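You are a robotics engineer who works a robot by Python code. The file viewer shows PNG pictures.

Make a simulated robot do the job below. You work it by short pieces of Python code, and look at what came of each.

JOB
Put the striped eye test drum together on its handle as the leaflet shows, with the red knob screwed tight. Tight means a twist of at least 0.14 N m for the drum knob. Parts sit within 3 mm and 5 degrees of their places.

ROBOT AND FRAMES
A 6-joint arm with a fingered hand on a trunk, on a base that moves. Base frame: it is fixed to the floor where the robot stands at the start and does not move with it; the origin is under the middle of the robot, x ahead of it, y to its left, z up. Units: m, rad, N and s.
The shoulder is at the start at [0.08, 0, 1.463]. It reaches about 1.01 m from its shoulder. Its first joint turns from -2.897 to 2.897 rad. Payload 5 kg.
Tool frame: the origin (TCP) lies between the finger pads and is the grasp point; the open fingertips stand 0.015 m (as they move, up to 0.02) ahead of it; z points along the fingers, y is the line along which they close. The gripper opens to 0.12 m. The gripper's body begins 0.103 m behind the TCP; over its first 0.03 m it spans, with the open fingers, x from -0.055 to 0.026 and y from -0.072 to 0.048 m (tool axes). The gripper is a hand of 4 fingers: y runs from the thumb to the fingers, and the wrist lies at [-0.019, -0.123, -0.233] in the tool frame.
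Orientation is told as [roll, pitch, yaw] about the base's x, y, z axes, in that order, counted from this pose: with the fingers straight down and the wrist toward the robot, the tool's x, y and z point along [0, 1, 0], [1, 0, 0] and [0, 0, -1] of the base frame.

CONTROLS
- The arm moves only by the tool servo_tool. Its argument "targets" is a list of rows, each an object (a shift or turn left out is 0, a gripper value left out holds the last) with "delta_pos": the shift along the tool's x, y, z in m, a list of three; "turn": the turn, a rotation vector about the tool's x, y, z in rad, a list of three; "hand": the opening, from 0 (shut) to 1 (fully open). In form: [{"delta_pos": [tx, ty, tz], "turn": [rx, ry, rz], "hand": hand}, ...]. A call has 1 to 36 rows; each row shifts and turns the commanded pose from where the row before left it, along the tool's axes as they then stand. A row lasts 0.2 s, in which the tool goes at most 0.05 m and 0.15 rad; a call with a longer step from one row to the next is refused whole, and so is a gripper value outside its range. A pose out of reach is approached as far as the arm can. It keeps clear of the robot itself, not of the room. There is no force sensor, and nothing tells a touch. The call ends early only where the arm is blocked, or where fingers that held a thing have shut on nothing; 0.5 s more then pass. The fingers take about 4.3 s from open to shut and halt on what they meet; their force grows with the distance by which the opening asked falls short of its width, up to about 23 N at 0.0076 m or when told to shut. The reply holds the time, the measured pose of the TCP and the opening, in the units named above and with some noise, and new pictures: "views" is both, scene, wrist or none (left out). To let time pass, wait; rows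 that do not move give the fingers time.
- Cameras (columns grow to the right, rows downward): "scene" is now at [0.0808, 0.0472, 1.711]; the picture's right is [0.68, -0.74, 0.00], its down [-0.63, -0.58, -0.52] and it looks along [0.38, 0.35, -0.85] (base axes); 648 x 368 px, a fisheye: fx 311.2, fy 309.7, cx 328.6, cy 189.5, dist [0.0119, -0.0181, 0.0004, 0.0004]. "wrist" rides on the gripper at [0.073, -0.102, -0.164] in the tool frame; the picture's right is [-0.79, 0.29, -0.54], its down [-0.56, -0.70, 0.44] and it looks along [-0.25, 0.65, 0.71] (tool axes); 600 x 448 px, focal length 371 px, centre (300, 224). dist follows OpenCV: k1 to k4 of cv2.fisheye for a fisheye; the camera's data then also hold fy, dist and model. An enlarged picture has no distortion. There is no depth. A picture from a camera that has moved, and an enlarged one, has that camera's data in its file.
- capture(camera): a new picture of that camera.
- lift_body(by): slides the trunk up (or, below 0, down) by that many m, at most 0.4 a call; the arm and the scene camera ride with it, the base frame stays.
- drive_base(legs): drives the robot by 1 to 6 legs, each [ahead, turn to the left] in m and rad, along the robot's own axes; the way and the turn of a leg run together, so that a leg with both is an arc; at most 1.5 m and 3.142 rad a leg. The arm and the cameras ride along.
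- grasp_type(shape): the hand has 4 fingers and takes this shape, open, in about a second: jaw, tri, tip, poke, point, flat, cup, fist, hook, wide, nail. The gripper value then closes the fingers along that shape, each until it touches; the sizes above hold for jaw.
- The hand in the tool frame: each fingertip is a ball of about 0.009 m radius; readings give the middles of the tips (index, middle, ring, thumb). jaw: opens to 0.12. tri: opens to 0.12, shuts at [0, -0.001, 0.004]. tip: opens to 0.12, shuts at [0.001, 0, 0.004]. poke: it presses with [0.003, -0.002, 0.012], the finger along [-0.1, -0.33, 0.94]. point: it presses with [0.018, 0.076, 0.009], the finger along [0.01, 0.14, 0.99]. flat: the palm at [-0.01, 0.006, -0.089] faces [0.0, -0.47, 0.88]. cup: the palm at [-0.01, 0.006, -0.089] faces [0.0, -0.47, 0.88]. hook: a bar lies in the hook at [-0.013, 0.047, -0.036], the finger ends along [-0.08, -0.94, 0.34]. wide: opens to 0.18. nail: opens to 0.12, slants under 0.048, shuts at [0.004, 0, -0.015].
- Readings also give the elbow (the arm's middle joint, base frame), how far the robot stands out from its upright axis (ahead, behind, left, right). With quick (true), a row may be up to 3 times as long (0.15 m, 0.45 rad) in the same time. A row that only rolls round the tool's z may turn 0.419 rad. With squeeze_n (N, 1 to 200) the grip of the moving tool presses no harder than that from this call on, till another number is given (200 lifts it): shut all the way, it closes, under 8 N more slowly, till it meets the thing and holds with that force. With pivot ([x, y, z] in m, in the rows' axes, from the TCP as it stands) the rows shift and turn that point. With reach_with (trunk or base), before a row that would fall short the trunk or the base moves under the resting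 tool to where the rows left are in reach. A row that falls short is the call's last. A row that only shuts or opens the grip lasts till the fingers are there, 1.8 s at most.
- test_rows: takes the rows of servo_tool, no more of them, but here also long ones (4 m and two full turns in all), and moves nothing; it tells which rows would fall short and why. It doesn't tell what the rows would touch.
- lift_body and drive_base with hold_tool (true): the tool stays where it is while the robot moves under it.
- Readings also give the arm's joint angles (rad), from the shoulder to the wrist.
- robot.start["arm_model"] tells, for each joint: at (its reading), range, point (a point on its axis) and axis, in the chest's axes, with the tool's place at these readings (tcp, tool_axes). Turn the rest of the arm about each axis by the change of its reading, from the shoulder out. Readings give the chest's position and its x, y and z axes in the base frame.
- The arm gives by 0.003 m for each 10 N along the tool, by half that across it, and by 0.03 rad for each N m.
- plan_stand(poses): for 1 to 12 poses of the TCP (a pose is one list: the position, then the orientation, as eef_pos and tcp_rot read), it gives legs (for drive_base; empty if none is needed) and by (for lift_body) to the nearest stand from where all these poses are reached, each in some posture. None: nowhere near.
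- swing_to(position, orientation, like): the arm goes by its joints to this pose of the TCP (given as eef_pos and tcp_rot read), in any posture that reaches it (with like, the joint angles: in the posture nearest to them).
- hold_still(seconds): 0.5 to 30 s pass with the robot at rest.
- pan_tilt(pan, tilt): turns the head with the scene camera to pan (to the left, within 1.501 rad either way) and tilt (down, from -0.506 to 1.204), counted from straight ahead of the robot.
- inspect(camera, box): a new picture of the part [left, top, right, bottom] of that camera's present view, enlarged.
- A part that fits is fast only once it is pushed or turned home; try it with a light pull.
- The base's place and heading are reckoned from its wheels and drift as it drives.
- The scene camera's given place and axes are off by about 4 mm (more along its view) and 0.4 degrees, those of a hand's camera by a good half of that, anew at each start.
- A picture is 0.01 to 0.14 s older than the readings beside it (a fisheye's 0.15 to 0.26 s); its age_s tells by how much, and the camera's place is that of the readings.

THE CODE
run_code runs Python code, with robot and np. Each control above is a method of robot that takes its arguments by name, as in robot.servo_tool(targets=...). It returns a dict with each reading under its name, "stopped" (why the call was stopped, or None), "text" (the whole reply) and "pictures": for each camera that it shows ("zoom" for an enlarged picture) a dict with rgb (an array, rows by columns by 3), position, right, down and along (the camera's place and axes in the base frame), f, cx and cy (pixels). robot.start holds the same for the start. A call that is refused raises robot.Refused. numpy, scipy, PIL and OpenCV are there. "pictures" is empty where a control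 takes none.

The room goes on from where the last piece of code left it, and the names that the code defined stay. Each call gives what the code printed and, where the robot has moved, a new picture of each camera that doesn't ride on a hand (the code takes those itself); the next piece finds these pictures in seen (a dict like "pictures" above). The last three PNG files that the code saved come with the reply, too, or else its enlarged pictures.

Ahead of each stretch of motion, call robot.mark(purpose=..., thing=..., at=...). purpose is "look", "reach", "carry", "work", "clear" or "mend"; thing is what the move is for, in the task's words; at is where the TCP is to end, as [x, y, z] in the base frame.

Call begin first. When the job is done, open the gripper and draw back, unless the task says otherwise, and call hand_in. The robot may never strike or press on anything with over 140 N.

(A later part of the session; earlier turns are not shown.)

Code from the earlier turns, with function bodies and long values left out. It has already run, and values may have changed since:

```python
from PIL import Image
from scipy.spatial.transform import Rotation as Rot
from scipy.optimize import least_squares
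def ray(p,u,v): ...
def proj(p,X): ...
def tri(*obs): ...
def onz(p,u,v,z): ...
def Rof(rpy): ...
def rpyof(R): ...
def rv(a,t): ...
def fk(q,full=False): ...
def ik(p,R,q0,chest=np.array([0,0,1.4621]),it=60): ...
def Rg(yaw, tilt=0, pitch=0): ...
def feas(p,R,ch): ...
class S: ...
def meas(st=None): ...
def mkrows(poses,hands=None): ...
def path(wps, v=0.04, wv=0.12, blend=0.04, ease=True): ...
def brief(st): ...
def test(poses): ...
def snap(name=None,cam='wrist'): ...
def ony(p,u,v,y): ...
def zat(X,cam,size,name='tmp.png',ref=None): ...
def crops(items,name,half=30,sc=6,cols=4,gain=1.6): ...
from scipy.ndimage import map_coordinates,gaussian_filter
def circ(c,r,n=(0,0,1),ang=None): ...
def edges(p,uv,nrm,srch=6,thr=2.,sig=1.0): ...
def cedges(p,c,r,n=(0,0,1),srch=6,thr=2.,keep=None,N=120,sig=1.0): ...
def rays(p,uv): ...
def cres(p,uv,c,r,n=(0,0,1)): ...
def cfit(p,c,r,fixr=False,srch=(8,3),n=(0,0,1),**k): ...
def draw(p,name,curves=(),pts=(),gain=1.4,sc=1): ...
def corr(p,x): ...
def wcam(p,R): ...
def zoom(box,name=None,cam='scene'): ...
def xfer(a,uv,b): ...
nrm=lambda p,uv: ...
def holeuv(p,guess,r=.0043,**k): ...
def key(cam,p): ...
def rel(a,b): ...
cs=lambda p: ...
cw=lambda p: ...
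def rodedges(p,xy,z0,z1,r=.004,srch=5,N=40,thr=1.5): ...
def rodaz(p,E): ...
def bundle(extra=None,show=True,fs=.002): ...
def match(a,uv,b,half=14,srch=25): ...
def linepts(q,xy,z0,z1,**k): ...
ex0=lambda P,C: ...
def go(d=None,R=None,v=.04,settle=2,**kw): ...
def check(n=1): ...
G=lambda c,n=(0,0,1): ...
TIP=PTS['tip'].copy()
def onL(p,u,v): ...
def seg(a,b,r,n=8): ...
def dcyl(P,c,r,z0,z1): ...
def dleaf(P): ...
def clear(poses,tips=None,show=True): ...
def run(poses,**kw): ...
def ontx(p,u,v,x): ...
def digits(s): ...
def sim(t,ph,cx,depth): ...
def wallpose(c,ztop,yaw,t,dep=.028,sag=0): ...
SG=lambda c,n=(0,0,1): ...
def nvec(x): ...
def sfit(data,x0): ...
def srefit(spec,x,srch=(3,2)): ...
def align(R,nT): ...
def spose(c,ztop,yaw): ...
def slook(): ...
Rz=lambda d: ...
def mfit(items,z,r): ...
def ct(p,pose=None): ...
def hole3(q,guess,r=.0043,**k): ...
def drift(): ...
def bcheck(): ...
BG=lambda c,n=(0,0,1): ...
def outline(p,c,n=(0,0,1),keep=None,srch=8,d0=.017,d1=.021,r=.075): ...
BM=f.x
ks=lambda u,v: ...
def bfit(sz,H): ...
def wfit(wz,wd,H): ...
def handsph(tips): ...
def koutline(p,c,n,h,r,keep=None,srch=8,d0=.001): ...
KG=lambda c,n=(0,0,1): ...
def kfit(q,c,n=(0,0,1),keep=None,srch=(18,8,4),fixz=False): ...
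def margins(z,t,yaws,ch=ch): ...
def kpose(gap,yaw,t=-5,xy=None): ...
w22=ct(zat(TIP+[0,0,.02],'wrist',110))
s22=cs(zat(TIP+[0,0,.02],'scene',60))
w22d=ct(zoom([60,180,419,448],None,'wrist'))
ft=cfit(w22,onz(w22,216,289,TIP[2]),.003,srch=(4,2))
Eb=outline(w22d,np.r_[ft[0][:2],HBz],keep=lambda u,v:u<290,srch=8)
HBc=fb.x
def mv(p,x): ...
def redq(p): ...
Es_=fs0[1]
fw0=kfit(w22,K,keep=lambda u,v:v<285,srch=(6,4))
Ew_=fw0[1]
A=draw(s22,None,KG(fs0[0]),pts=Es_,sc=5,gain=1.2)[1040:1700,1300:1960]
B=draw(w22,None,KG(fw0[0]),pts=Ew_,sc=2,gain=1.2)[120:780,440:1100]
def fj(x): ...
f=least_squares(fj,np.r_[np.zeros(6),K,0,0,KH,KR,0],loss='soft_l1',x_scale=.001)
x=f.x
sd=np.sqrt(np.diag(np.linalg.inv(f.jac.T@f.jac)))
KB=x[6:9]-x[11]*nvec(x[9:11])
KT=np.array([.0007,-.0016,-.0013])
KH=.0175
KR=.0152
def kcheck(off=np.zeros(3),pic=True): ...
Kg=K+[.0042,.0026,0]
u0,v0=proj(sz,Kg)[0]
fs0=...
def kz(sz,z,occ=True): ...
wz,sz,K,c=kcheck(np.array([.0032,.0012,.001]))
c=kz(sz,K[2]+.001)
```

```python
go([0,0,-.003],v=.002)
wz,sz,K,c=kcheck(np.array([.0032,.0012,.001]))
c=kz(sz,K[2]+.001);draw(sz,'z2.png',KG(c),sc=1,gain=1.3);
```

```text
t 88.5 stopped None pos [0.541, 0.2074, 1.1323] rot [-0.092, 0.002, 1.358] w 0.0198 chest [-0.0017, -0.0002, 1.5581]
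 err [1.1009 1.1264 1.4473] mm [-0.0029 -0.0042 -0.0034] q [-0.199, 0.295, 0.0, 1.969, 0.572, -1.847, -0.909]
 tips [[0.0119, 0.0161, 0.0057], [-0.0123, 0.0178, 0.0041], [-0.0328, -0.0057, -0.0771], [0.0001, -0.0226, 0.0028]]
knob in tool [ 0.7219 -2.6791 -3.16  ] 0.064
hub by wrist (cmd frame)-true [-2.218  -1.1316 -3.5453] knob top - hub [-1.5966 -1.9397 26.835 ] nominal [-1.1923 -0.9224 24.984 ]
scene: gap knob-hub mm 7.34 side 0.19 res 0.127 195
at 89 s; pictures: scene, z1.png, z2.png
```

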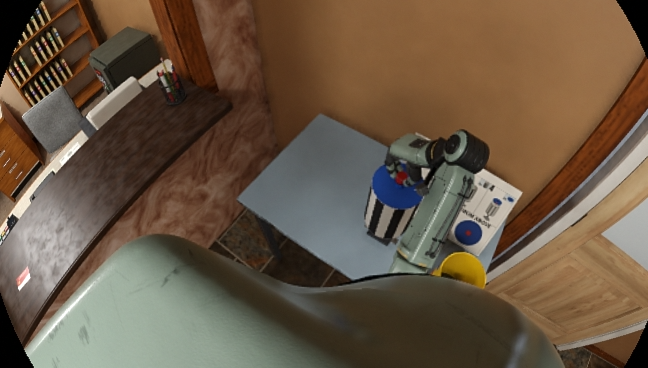

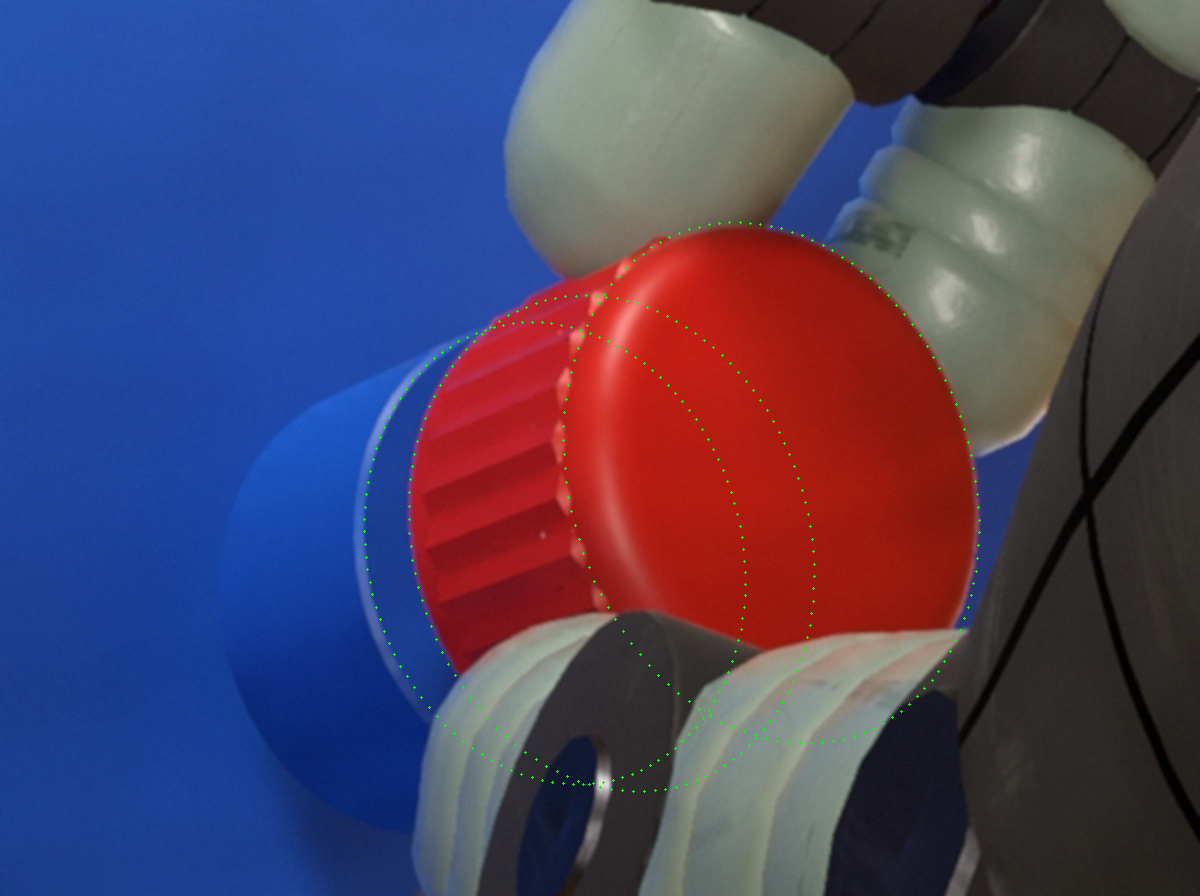

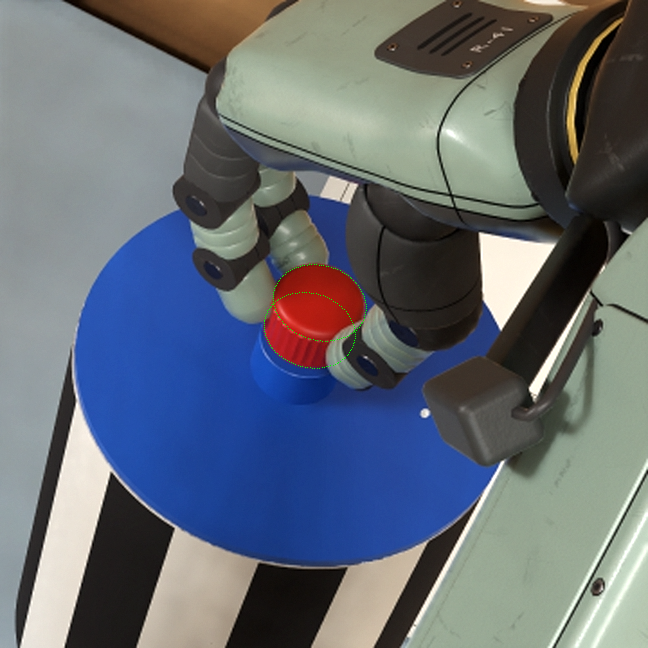

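```python
AX0=S.p+S.R@KT;print((AX0-TIP)*1000)
robot.mark(purpose='work',thing='red knob',at=S.p.tolist())
def turnposes(y0,y1,t,c0,c1,step,kt):
    n=int(np.ceil(abs(np.radians(y1-y0))/step-1.2));wgt=np.r_[.6,np.ones(n),.6];u=np.cumsum(wgt)/wgt.sum()
    return [(c0+(c1-c0)*a-Rg(y0+(y1-y0)*a,t)@kt,Rg(y0+(y1-y0)*a,t)) for a in u]
AX1=AX0+[.0005,.0008,-.0005]
ps=turnposes(78,-28,-5,AX0,AX1,.145,KT);ps+=[ps[-1]]*2
test(ps);run(ps)
wz,sz,K,c=kcheck(np.array([.0025,.0012,.002]));draw(sz,'z2.png',gain=1.3);
```

```text
[-3.4509 -1.565   8.9023]
16 every row is in reach
fingertips at the last pose, as now bent (base frame): [[0.561, 0.207, 1.124], [0.551, 0.185, 1.126], [0.524, 0.184, 1.21], [0.521, 0.215, 1.127]]
t 91.8 stopped None pos [0.5424, 0.2071, 1.1327] rot [-0.083, -0.006, -0.485] w 0.0197 chest [-0.0003, 0.0007, 1.5572]
 err [2.0943 2.8898 2.3473] mm [ 0.001  -0.0073  0.0037] q [-0.642, 0.291, 0.0, 1.972, -0.663, -1.93, 0.752]
 tips [[0.0119, 0.0161, 0.0057], [-0.0123, 0.0178, 0.0041], [-0.0328, -0.0057, -0.0771], [0.0, -0.0219, 0.0029]]
knob in tool [ 1.0257 -2.338  -3.7593] 0.069
hub by wrist (cmd frame)-true [-2.3811 -2.8283 -4.8789] knob top - hub [-0.9279  2.3966 28.2392] nominal [-0.5292  1.5744 25.8177]
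at 92 s; pictures: scene, z1.png, z2.png
```

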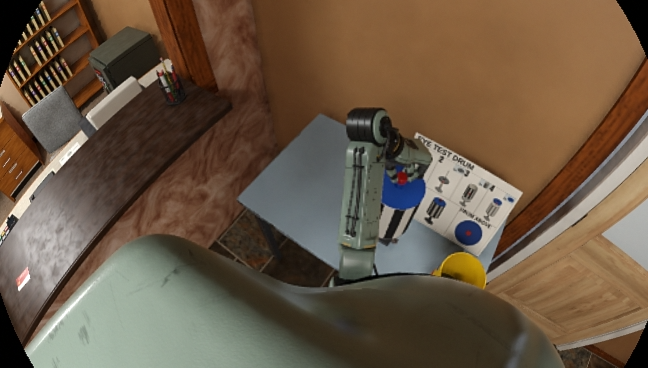

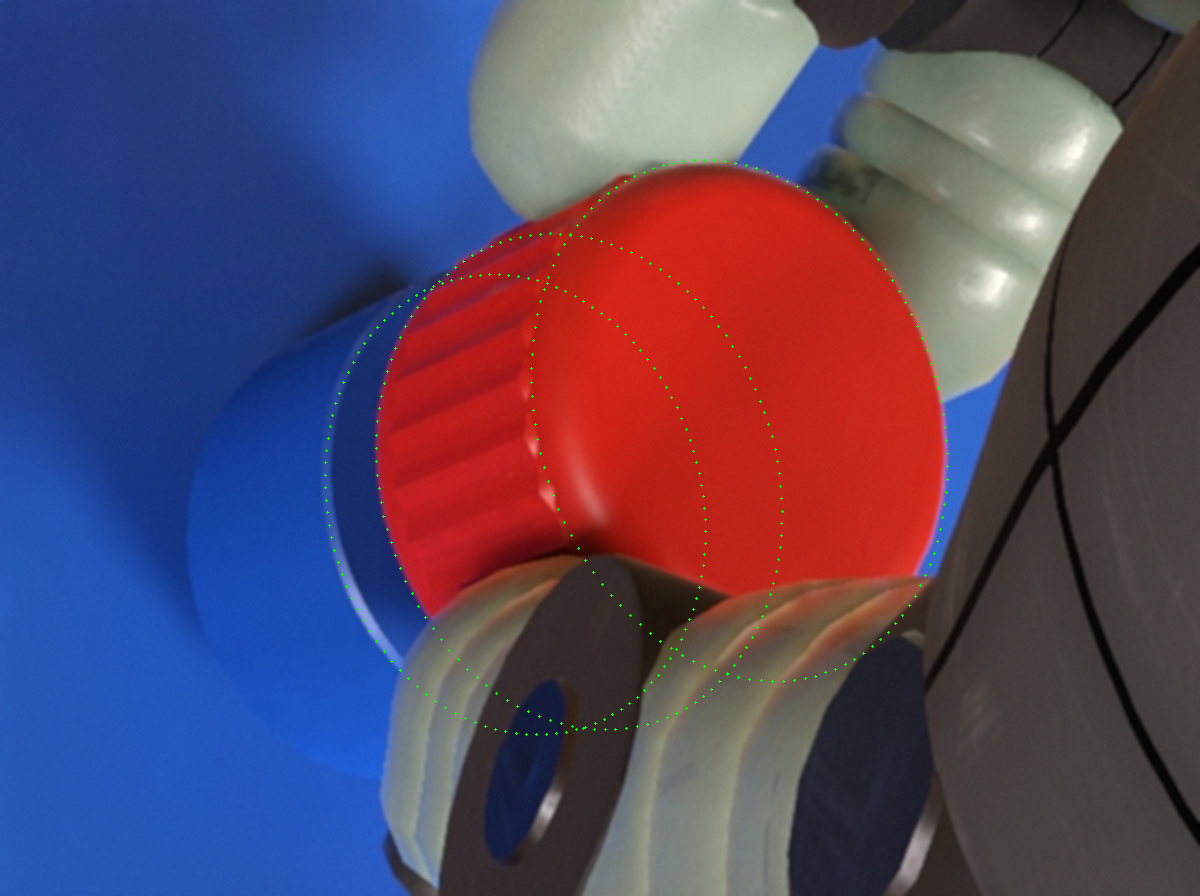

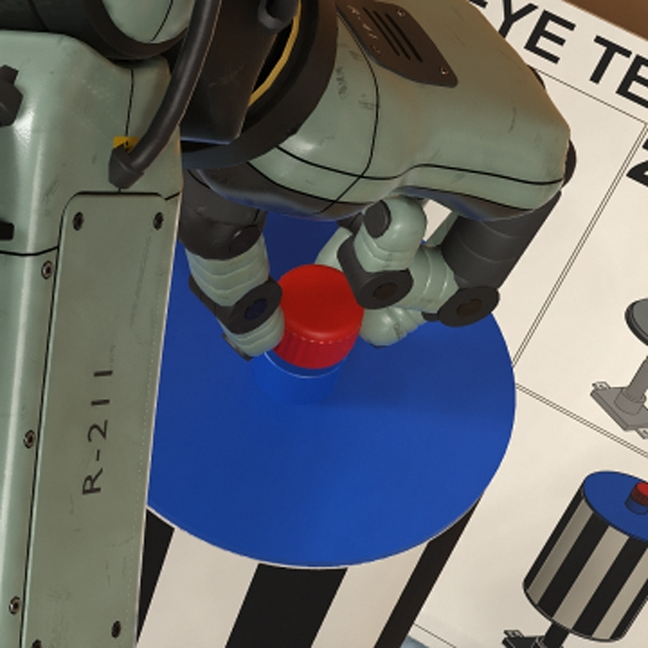

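```python
def gap(sz=None,g0=None):
    sz=sz or cs(zat(TIP+[0,0,.005],'scene',60));g0=S.gap if g0 is None else g0
    out=[];q=redq(sz);az=np.radians(19)
    for a0,d in ((az,.001),(az+np.pi,KH)):
        z=HBc[2]+KH+g0
        for s_ in (7,3):
            ang=a0+np.linspace(-.45,.45,25);c=np.r_[TIP[:2],z-d];uv=proj(sz,circ(c,KR,(0,0,1),ang));nr=uv-proj(sz,c);nr/=np.linalg.norm(nr,axis=1)[:,None]
            E=edges(q,uv,nr,s_,6)
            if len(E)<4: z=np.nan;break
            z=least_squares(lambda x:cres(sz,E,np.r_[TIP[:2],x[0]-d],KR)*1000,[z],loss='soft_l1',f_scale=.1,x_scale=.001).x[0]
        out.append(z-KH-HBc[2])
    E=outline(sz,HBc,keep=lambda u,v:v>520 and 170<u<360,srch=4)[1]
    zb=least_squares(lambda x:cres(sz,E,HBc+[0,0,x[0]-BM[1]],BM[2])*1000,[0],loss='soft_l1',f_scale=.1,x_scale=.001).x[0]
    print('gap mm (top, bottom edge)',np.round(np.array(out)*1000,2),'blue disc dz',round(zb*1000,2));S.gap=float(np.nanmean(out));return S.gap
gap(sz,.007)
import glob;print(sorted(glob.glob('*zoom*'))[-3:])
```

```text
gap mm (top, bottom edge) [6.32 5.87] blue disc dz -0.76
[]
at 92 s; pictures: none, as the robot has not moved
```

```python
KT=np.array([.0003,-.0013,-.002]);OFF=np.array([-.0026,-.0013,-.001]);YH,YL=87,-36
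def axis(): return np.r_[TIP[:2],HBc[2]+S.gap+KH]+OFF
def yawnow(): return np.degrees(rpyof(S.R)[2])
_mk=mkrows
def mkrows(poses,hands=None):
    rows=_mk(poses,hands)
    for r in rows:
        for k in('delta_pos','turn'): r[k]=[0. if abs(v)<1e-9 else v for v in r[k]]
    return rows
def windback():
    run([(S.p,S.R)],hand=.39,quiet=True)
    y0=yawnow()+6;pe=axis()-Rg(YH,0)@KT
    u=np.cumsum([.7,1,1,1,1,1,.7,.3]);u=u/u[-1]
    ps=[(pe,Rg(y0,0))]+[(pe,Rg(y0+(YH-y0)*a,0)) for a in u];ps+=[ps[-1]]
    run(ps)
windback()
wz,sz,K,c=kcheck(-OFF);gap(sz);draw(sz,'z2.png',gain=1.3);
```

```text
t 95.7 stopped None pos [0.5411, 0.2058, 1.1302] rot [-0.002, 0.005, 1.521] w 0.0473 chest [0.0004, 0.0004, 1.5579]
 err [ 1.108  -0.6247 -1.0439] mm [-0.0051 -0.0017  0.0026] q [-0.175, 0.375, 0.0, 1.834, 0.677, -1.95, -1.004]
 tips [[0.0105, 0.0332, 0.0043], [-0.0118, 0.0322, 0.0053], [-0.0327, -0.0079, -0.0665], [-0.0002, -0.033, 0.0033]]
knob in tool [ 1.5332 -2.0185 -4.8447] 0.074
hub by wrist (cmd frame)-true [-2.9161 -0.3026 -1.086 ] knob top - hub [-0.9124 -2.1392 26.5266] nominal [ 0.3567 -1.4863 23.6818]
gap mm (top, bottom edge) [6.74 6.1 ] blue disc dz -0.25
at 96 s; pictures: scene, z1.png, z2.png
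```

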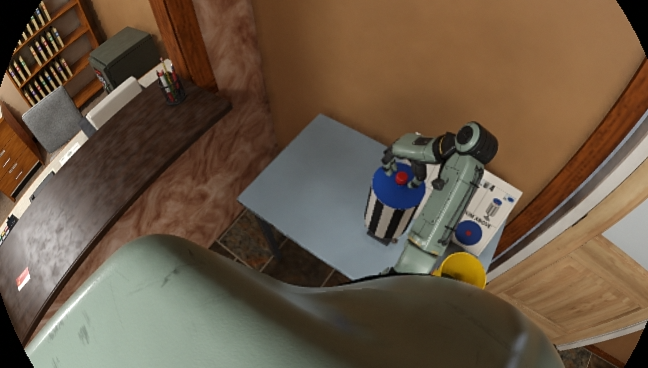

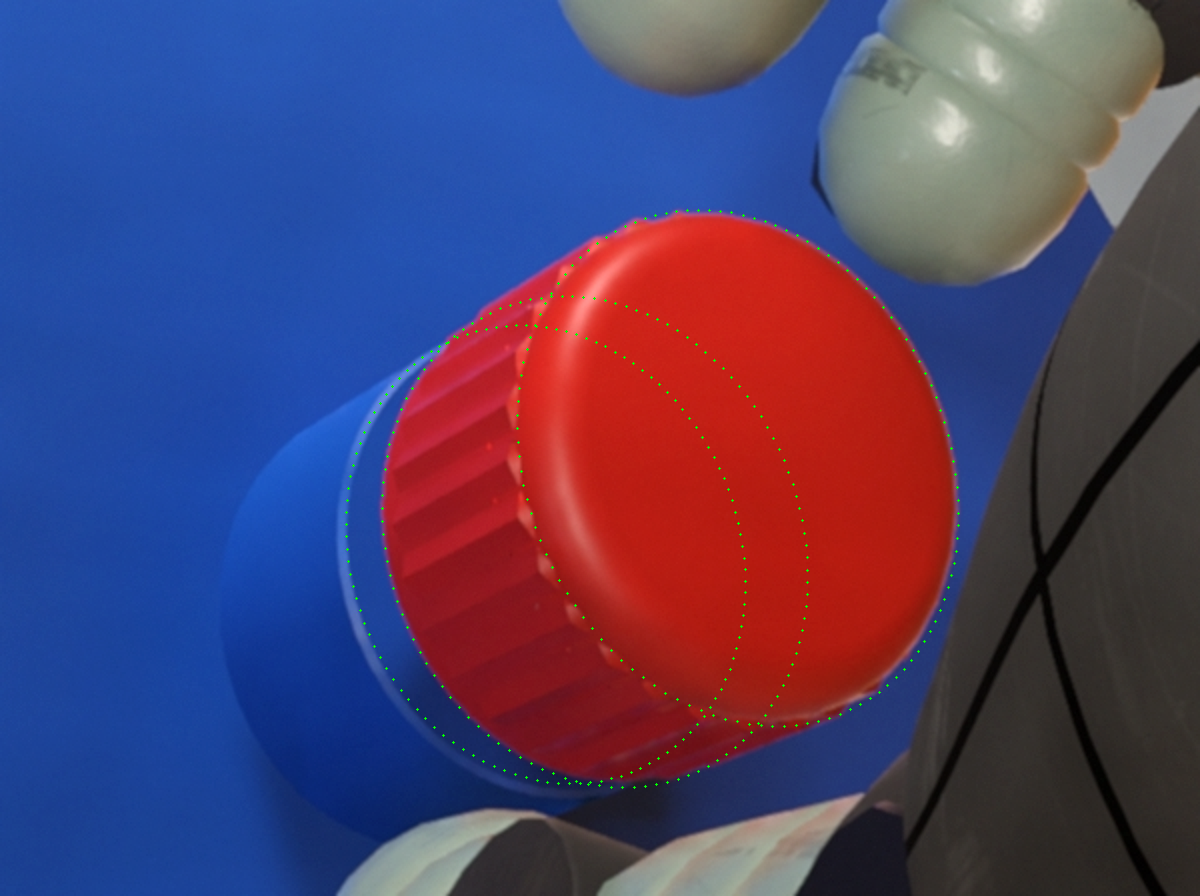

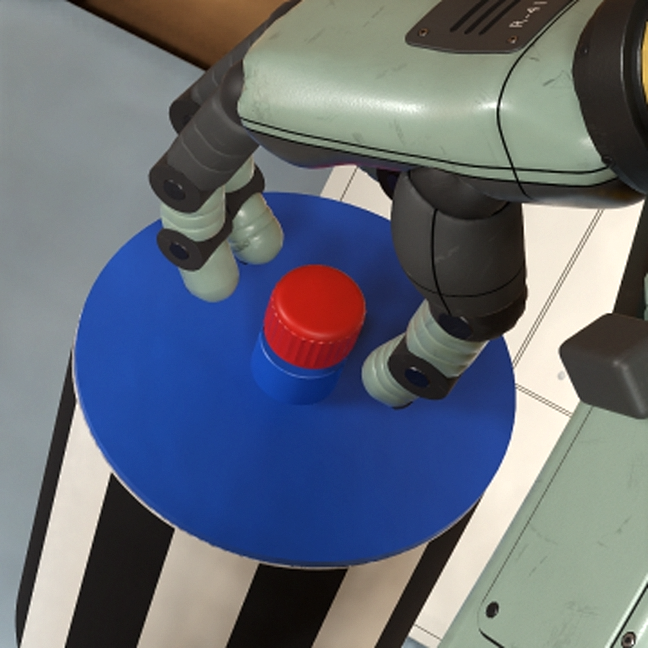

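```python
def kpic(): return zoom([250,262,340,352],None,'wrist')
def stroke(y1=YL,dz=.0011,sq=15):
    run([(S.p,S.R)],hand=0.,squeeze_n=sq,quiet=True);print('grip',S.st['gripper_width'],S.st['fingertips'])
    a=kpic();y0=yawnow();c0=S.p+S.R@KT
    ps=turnposes(y0,y1,0,c0,c0+np.array([.0002,-.0010,-dz])*(y0-y1)/123,.145,KT);ps+=[ps[-1]]
    run(ps);b=kpic()
    Image.fromarray(np.hstack([draw(p,None,gain=1.3) for p in (a,b)])).save('z1.png');return a,b
robot.mark(purpose='work',thing='red knob',at=S.p.tolist())
a,b=stroke();gap();
```

```text
grip 0.0209 [[0.0107, 0.0171, 0.0043], [-0.0115, 0.0182, 0.0053], [-0.033, -0.0081, -0.0712], [-0.0006, -0.0242, 0.0037]]
t 101.4 stopped None pos [0.5416, 0.2041, 1.1304] rot [0.003, -0.008, -0.627] w 0.0196 chest [0.0007, 0.0011, 1.5579]
 err [0.9002 0.9647 0.2561] mm [-0.0023 -0.0082  0.0013] q [-0.642, 0.278, 0.0, 1.979, -0.672, -1.939, 0.92]
 tips [[0.0115, 0.0161, 0.0049], [-0.0127, 0.0172, 0.0055], [-0.0334, -0.0051, -0.0786], [0.0005, -0.0227, 0.0027]]
gap mm (top, bottom edge) [5.97 5.41] blue disc dz -0.8
at 101 s; pictures: scene, z1.png
```

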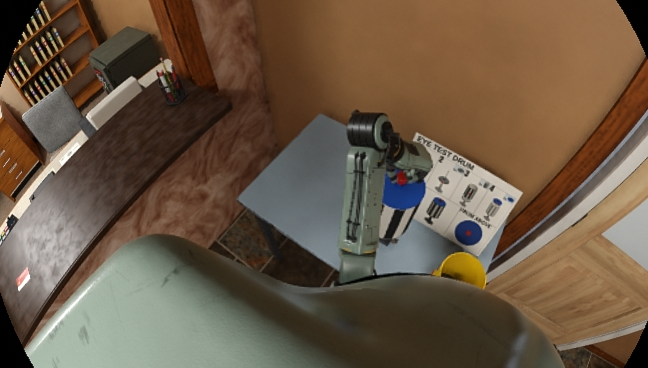

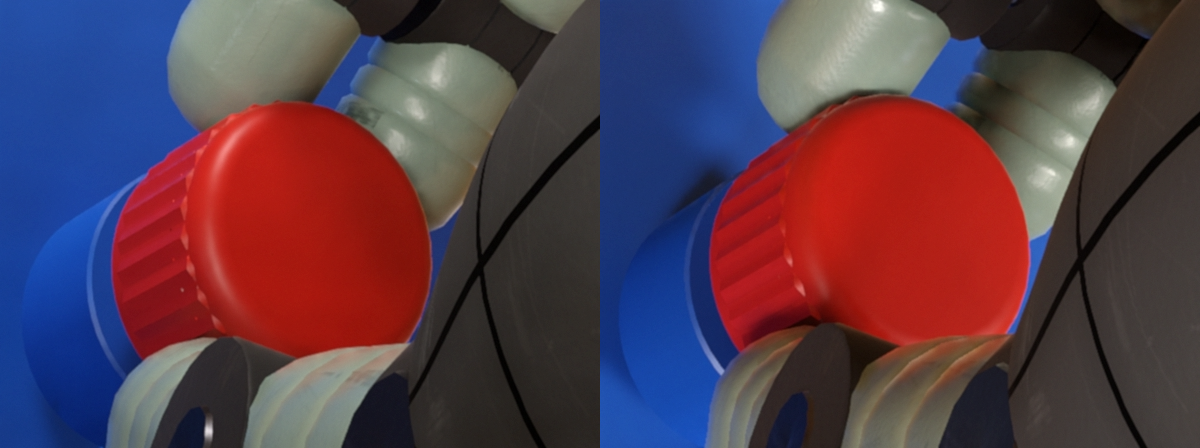

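```python
PV=np.array([.0003,-.002,0.]);S.turned=106+123
def rolls(deg,wgt): 
    w_=np.array(wgt,float);return [{'turn':[0.,0.,float(-np.radians(deg)*k/w_.sum())]} for k in w_]
def prun(rows,**kw):
    st=robot.servo_tool(targets=rows,pivot=PV.tolist(),**kw);S.st=st
    if st['stopped']: print(st['text']);S.p,S.R=meas(st);raise RuntimeError(st['stopped'])
    c=S.p+S.R@PV
    for r in rows: c=c+S.R@np.array(r.get('delta_pos',[0,0,0]));S.R=S.R@Rot.from_rotvec(r.get('turn',[0,0,0])).as_matrix()
    S.p=c-S.R@PV
def cycle(sq=10,dz=.00043,show=True):
    back=rolls(YH-yawnow(),[.35,.9,1,1,1,1,.7,.3]);back[0]['delta_pos']=[0.,0.,dz]
    prun([{'hand':.33}]+back+[{'hand':0.}],squeeze_n=sq);g=S.st['gripper_width'];a=kpic()
    prun(rolls(YL-YH,[.4,.8,1,1,1,1,1,.8,.4]));b=kpic();S.turned+=YH-YL
    print('t',S.st['clock'],'turned',S.turned,'grip',g,S.st['gripper_width'],'err',np.round((meas()[0]-S.p)*1000,1),S.st['tcp_rot'],end=' ');gap()
    S.ab=np.hstack([draw(p,None,gain=1.3) for p in (a,b)])
    if show: Image.fromarray(S.ab).save('z1.png')
cycle(dz=-.0003)
```

```text
t 108.6 turned 352 grip 0.0181 0.0194 err [ 3.   1.4 -1.9] [0.003, -0.007, -0.632] gap mm (top, bottom edge) [4.95 4.35] blue disc dz -1.4
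at 109 s; pictures: scene, z1.png
```

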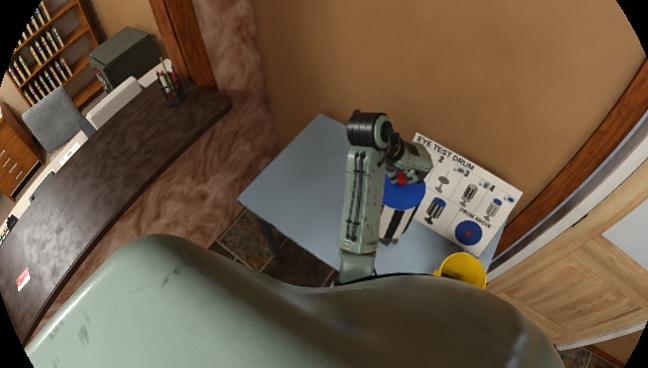

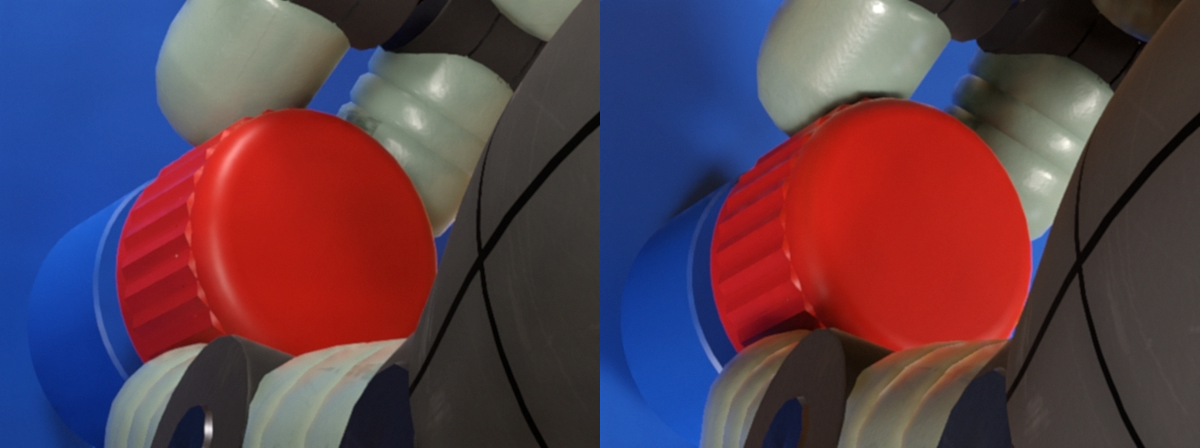

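```python
import io,contextlib,re
def gap(sz=None,g0=None):
    sz=sz or cs(zat(TIP+[0,0,.005],'scene',60));g0=S.gap if g0 is None else g0
    out=[];q=redq(sz);az=np.radians(19)
    for a0,d in ((az,.001),(az+np.pi,KH)):
        z=HBc[2]+KH+g0
        for s_ in (7,3):
            ang=a0+np.linspace(-.45,.45,25);c=np.r_[TIP[:2],z-d];uv=proj(sz,circ(c,KR,(0,0,1),ang));nr=uv-proj(sz,c);nr/=np.linalg.norm(nr,axis=1)[:,None]
            E=edges(q,uv,nr,s_,6)
            if len(E)<4: z=np.nan;break
            z=least_squares(lambda x:cres(sz,E,np.r_[TIP[:2],x[0]-d],KR)*1000,[z],loss='soft_l1',f_scale=.1,x_scale=.001).x[0]
        out.append(z-KH-HBc[2])
    E=outline(sz,HBc,keep=lambda u,v:v>520 and 170<u<360,srch=6)[1]
    zb=least_squares(lambda x:cres(sz,E,HBc+[0,0,x[0]-BM[1]],BM[2])*1000,[0],loss='soft_l1',f_scale=.1,x_scale=.001).x[0]
    S.gap=float(np.nanmean(out));S.rel=(S.gap-zb)*1000;print('gap mm',round(S.rel,2),'blue dz',round(zb*1000,2));return S.gap
S.rel=6.05
def many(n,sq=10):
    ims=[]
    for i in range(n):
        r0_=S.rel;robot.mark(purpose='work',thing='red knob',at=S.p.tolist());cycle(sq,show=False);ims.append(S.ab)
        if r0_-S.rel<.25: print('advance small');break
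    Image.fromarray(np.vstack(ims[-2:])).save('z1.png')
many(4);drift()
```

```text
t 116.0 turned 475 grip 0.0219 0.0209 err [ 3.7  2.2 -2. ] [0.002, -0.008, -0.631] gap mm 5.92 blue dz -1.79
advance small
drift mrad [-0.3171  0.3927] 0.998
drift mrad [-0.1779 -0.3546] 0.996
at 116 s; pictures: scene, z1.png
```

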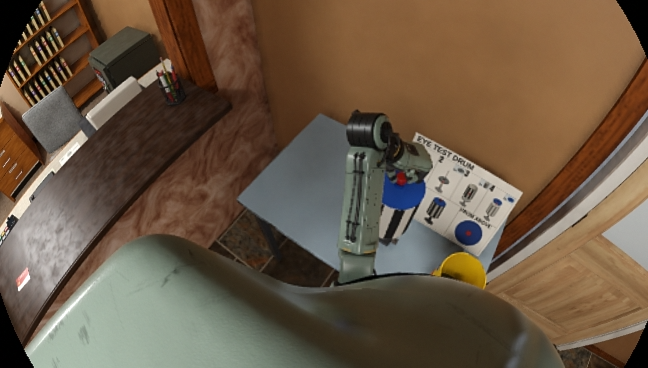

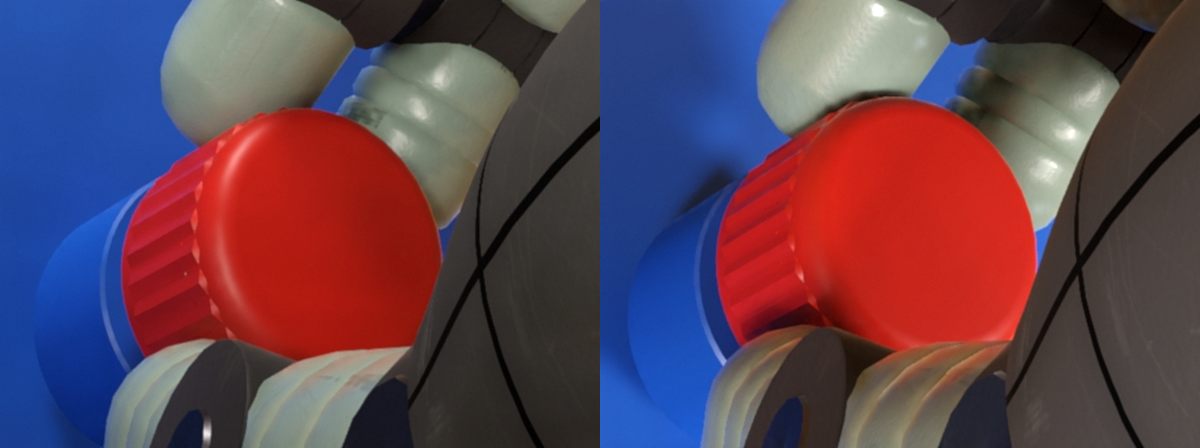

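```python
wz,sz,K,c=kcheck(np.array([.003,.002,0]));draw(sz,'z2.png',BG(HBc),gain=1.3,sc=2)
def wgap(p):
    # gap from the knob's lower edge and the hub's foot/top edge, wrist view
    q=ct(p);K=S.p+S.R@KT;fw=kfit(q,K,keep=lambda u,v:v<320,srch=(16,6,4),fixz=True)[0]
    d=q['position']-fw;a0=np.arctan2(d[1],d[0]);ang=a0+np.linspace(-.5,.5,41);gs=np.arange(-.003,.010,.00005)
    im=q['rgb'].astype(float);prof=[]
    for g in gs:
        uv=proj(q,circ(fw-[0,0,KH+g],.015,(0,0,1),ang));prof.append([map_coordinates(im[...,k],[uv[:,1]-.5,uv[:,0]-.5],order=1).mean() for k in range(3)])
    return gs,np.array(prof)
import matplotlib;matplotlib.use('Agg');import matplotlib.pyplot as plt
gs,pr=wgap(kpic());plt.figure(figsize=(7,3));plt.plot(gs*1000,pr);plt.grid();plt.savefig('z3.png');plt.close()
```

```text
knob in tool [ 1.7197 -2.271  -6.155 ] 0.072
hub by wrist (cmd frame)-true [-1.832  -2.7615 -0.8591] knob top - hub [-0.4784  1.692  26.3799] nominal [-0.5274 -0.0273 22.2249]
Traceback (most recent call last):
  File "code83", line 11, in <module>
    import matplotlib;matplotlib.use('Agg');import matplotlib.pyplot as plt
    ^^^^^^^^^^^^^^^^^
ModuleNotFoundError: No module named 'matplotlib'
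at 116 s; pictures: z1.png, z2.png
```

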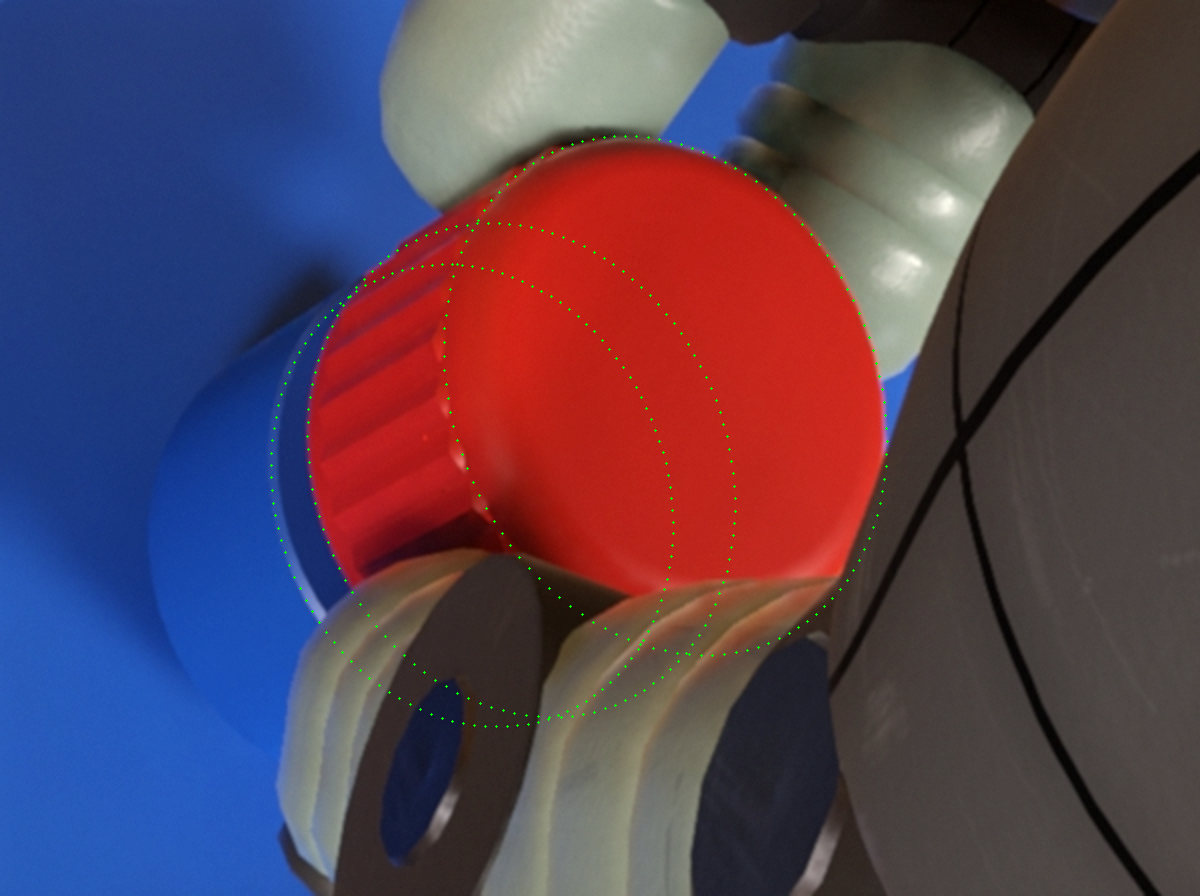

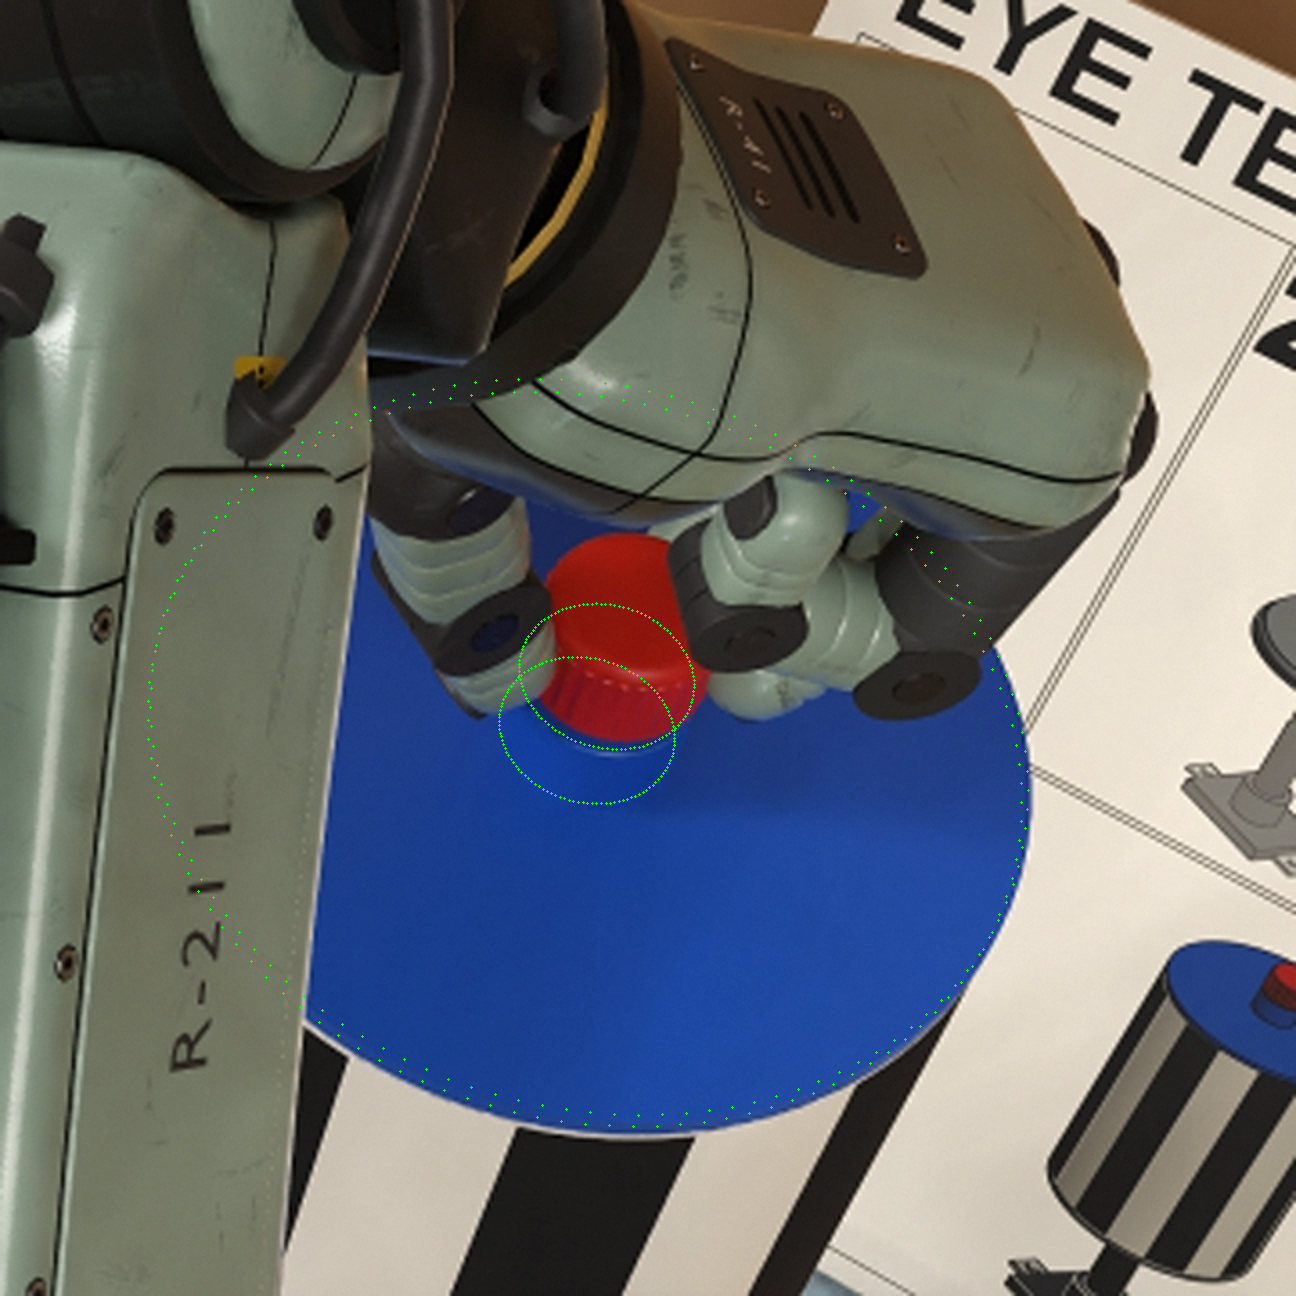

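```python
def wg(p,show=False):
    gs,pr=wgap(p);g=gaussian_filter(pr,(2,0));dr=np.gradient(g[:,0]-g[:,2]);i0=dr.argmin()
    dg=np.gradient(g[:,1]);i1=i0+8+dg[i0+8:].argmax()
    if show: print(np.c_[gs*1000,pr][::8].round(1).tolist())
    return (gs[i1]-gs[i0])*1000
print(wg(kpic(),True))
ref=kpic();print(wg({**ref,'rgb':(S.ab[:,:600]/1.3)}),wg(a),wg(b))
```

```text
[[-3.0, 98.3, 27.9, 27.3], [-2.6, 98.5, 28.0, 27.4], [-2.2, 99.3, 28.8, 28.2], [-1.8, 99.9, 29.1, 28.8], [-1.4, 100.5, 29.5, 29.1], [-1.0, 101.4, 30.1, 29.9], [-0.6, 102.4, 30.9, 30.8], [-0.2, 103.3, 31.3, 31.2], [0.2, 105.5, 32.1, 31.8], [0.6, 107.7, 32.9, 32.6], [1.0, 108.2, 33.2, 33.6], [1.4, 104.5, 35.5, 42.0], [1.8, 81.7, 41.2, 61.2], [2.2, 45.7, 40.5, 68.1], [2.6, 37.0, 43.4, 72.1], [3.0, 36.8, 44.1, 73.1], [3.4, 37.1, 44.7, 73.8], [3.8, 37.1, 44.9, 74.1], [4.2, 37.2, 45.3, 74.7], [4.6, 37.0, 45.3, 74.9], [5.0, 36.7, 45.4, 75.4], [5.4, 36.4, 45.7, 76.2], [5.8, 40.0, 50.8, 83.8], [6.2, 56.7, 69.9, 106.7], [6.6, 59.3, 73.9, 112.8], [7.0, 57.3, 73.2, 114.8], [7.4, 43.1, 63.3, 110.4], [7.8, 36.1, 59.9, 110.5], [8.2, 35.2, 60.1, 111.7], [8.6, 35.0, 60.2, 112.6], [9.0, 34.5, 60.2, 113.3], [9.4, 33.9, 60.0, 113.9], [9.8, 33.6, 60.4, 115.0]]
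4.150000000000011
3.950000000000011 4.800000000000011 4.950000000000012
at 116 s; pictures: 390_zoom.png, 391_zoom.png
```

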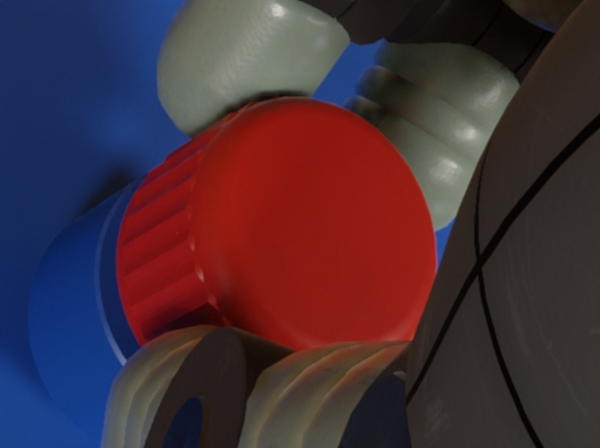

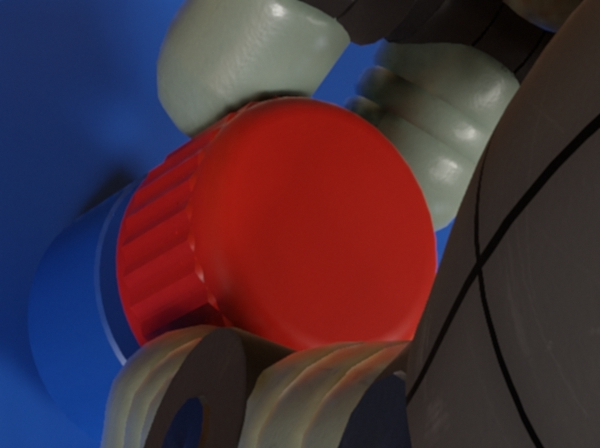

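```python
def cycle(sq=10,dz=.00043,show=True,y1=YL):
    back=rolls(YH-yawnow(),[.35,.9,1,1,1,1,.7,.3]);back[0]['delta_pos']=[0.,0.,dz]
    prun([{'hand':.33}]+back+[{'hand':0.}],squeeze_n=sq);g=S.st['gripper_width'];a=kpic()
    prun(rolls(y1-YH,[.4,.8,1,1,1,1,1,.8,.4]));b=kpic();S.turned+=YH-y1;S.rel=wg(b)
    kk=S.R.T@(kfit(ct(b),S.p+S.R@KT,keep=lambda u,v:v<320,srch=(16,6,4))[0]-S.p)*1000
    print('t',S.st['clock'],'turned',S.turned,'grip',g,S.st['gripper_width'],'err',np.round((meas()[0]-S.p)*1000,1),S.st['tcp_rot'],'gap',round(S.rel,2),'knob',kk.round(1))
    S.ab=np.hstack([draw(p,None,gain=1.3) for p in (a,b)])
    if show: Image.fromarray(S.ab).save('z1.png')
def many(dzs,sq=10):
    ims=[]
    for dz in dzs:
        r0_=S.rel;robot.mark(purpose='work',thing='red knob',at=S.p.tolist());cycle(sq,dz,show=False);ims.append(S.ab)
        if r0_-S.rel<.15: print('advance small');break
    Image.fromarray(np.vstack(ims[-2:])).save('z1.png')
S.rel=4.15
many([0.,0.,.0004,.0004])
```

```text
t 123.4 turned 598 grip 0.0208 0.0205 err [ 2.1  1.4 -2. ] [0.002, -0.008, -0.631] gap 3.65 knob [ 2.3 -2.4 -5.2]
t 130.5 turned 721 grip 0.0212 0.0206 err [ 2.   1.9 -1.2] [0.004, -0.006, -0.632] gap 3.25 knob [ 1.8 -2.3 -5. ]
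t 137.9 turned 844 grip 0.0216 0.0203 err [ 2.1  2.8 -1.9] [0.005, -0.005, -0.629] gap 2.8 knob [ 2.  -1.7 -5.4]
t 145.0 turned 967 grip 0.0203 0.0195 err [ 1.9  2.7 -1.7] [0.003, -0.01, -0.63] gap 2.35 knob [ 1.6 -2.6 -4.8]
at 145 s; pictures: scene, z1.png
```

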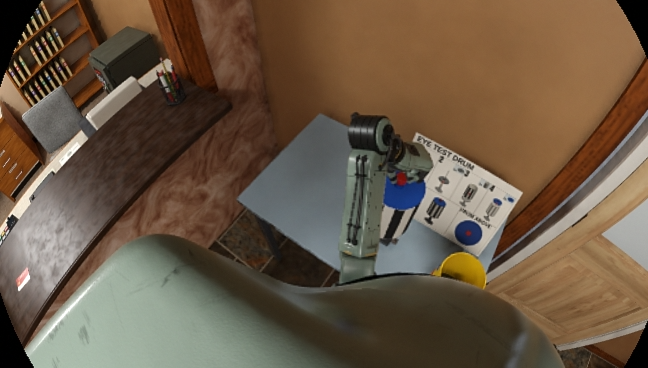

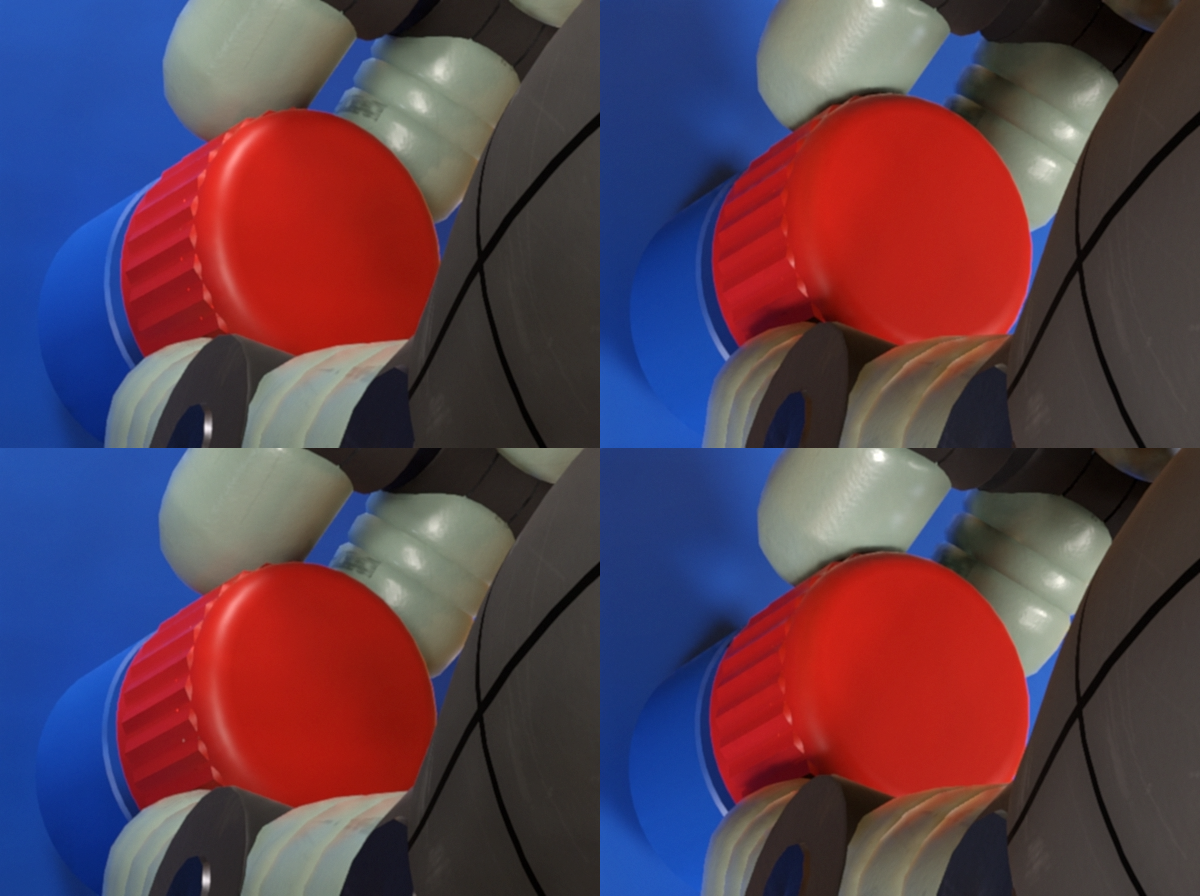

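```python
def wg(p,show=False):
    q=ct(p);fw=kfit(q,S.p+S.R@KT,keep=lambda u,v:v<320,srch=(16,6,4),fixz=True)[0]
    d=q['position']-fw;a0=np.arctan2(d[1],d[0]);ang=a0+np.linspace(-.5,.4,61);gs=np.arange(-.003,.027,.00005)
    im=q['rgb'].astype(float);pr=[]
    for g in gs:
        uv=proj(q,circ(fw-[0,0,KH+g],.015,(0,0,1),ang));pr.append([map_coordinates(im[...,k],[uv[:,1]-.5,uv[:,0]-.5],order=1).mean() for k in range(3)])
    g=gaussian_filter(np.array(pr),(3,0));i0=np.gradient(g[:,0]-g[:,2]).argmin();dg=np.gradient(g[:,1]);i1=i0+8+dg[i0+8:i0+120].argmin()
    db=np.abs(np.gradient(gaussian_filter(g[:,1]+g[:,2],3)));i2=i0+320+db[i0+320:i0+460].argmax()
    print('[rim %.2f foot %.2f]'%((gs[i1]-gs[i0])*1000,(gs[i2]-gs[i0])*1000),end=' ');return (gs[i2]-gs[i0])*1000-17.5
S.rel=wg(kpic());print(S.rel)
many([.0003,.0004,.0004,.0004])
```

```text
[rim 3.65 foot 20.85] 3.3500000000000547
[rim 3.25 foot 20.60] t 152.4 turned 1090 grip 0.0201 0.0199 err [ 1.7  1.2 -1.5] [0.004, -0.01, -0.635] gap 3.1 knob [ 1.9 -2.6 -4.8]
[rim 2.80 foot 20.10] t 159.7 turned 1213 grip 0.022 0.0216 err [ 1.4  1.8 -1.1] [0.003, -0.009, -0.629] gap 2.6 knob [ 2.1 -2.1 -4.9]
[rim 2.40 foot 19.80] t 166.9 turned 1336 grip 0.021 0.021 err [ 1.6  0.7 -1.7] [0.005, -0.002, -0.632] gap 2.3 knob [ 1.8 -2.1 -4.6]
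[rim 2.00 foot 19.20] t 174.2 turned 1459 grip 0.0228 0.0191 err [ 2.6  2.7 -1.5] [0.005, -0.005, -0.628] gap 1.7 knob [ 1.8 -2.8 -5.1]
at 174 s; pictures: scene, z1.png
```

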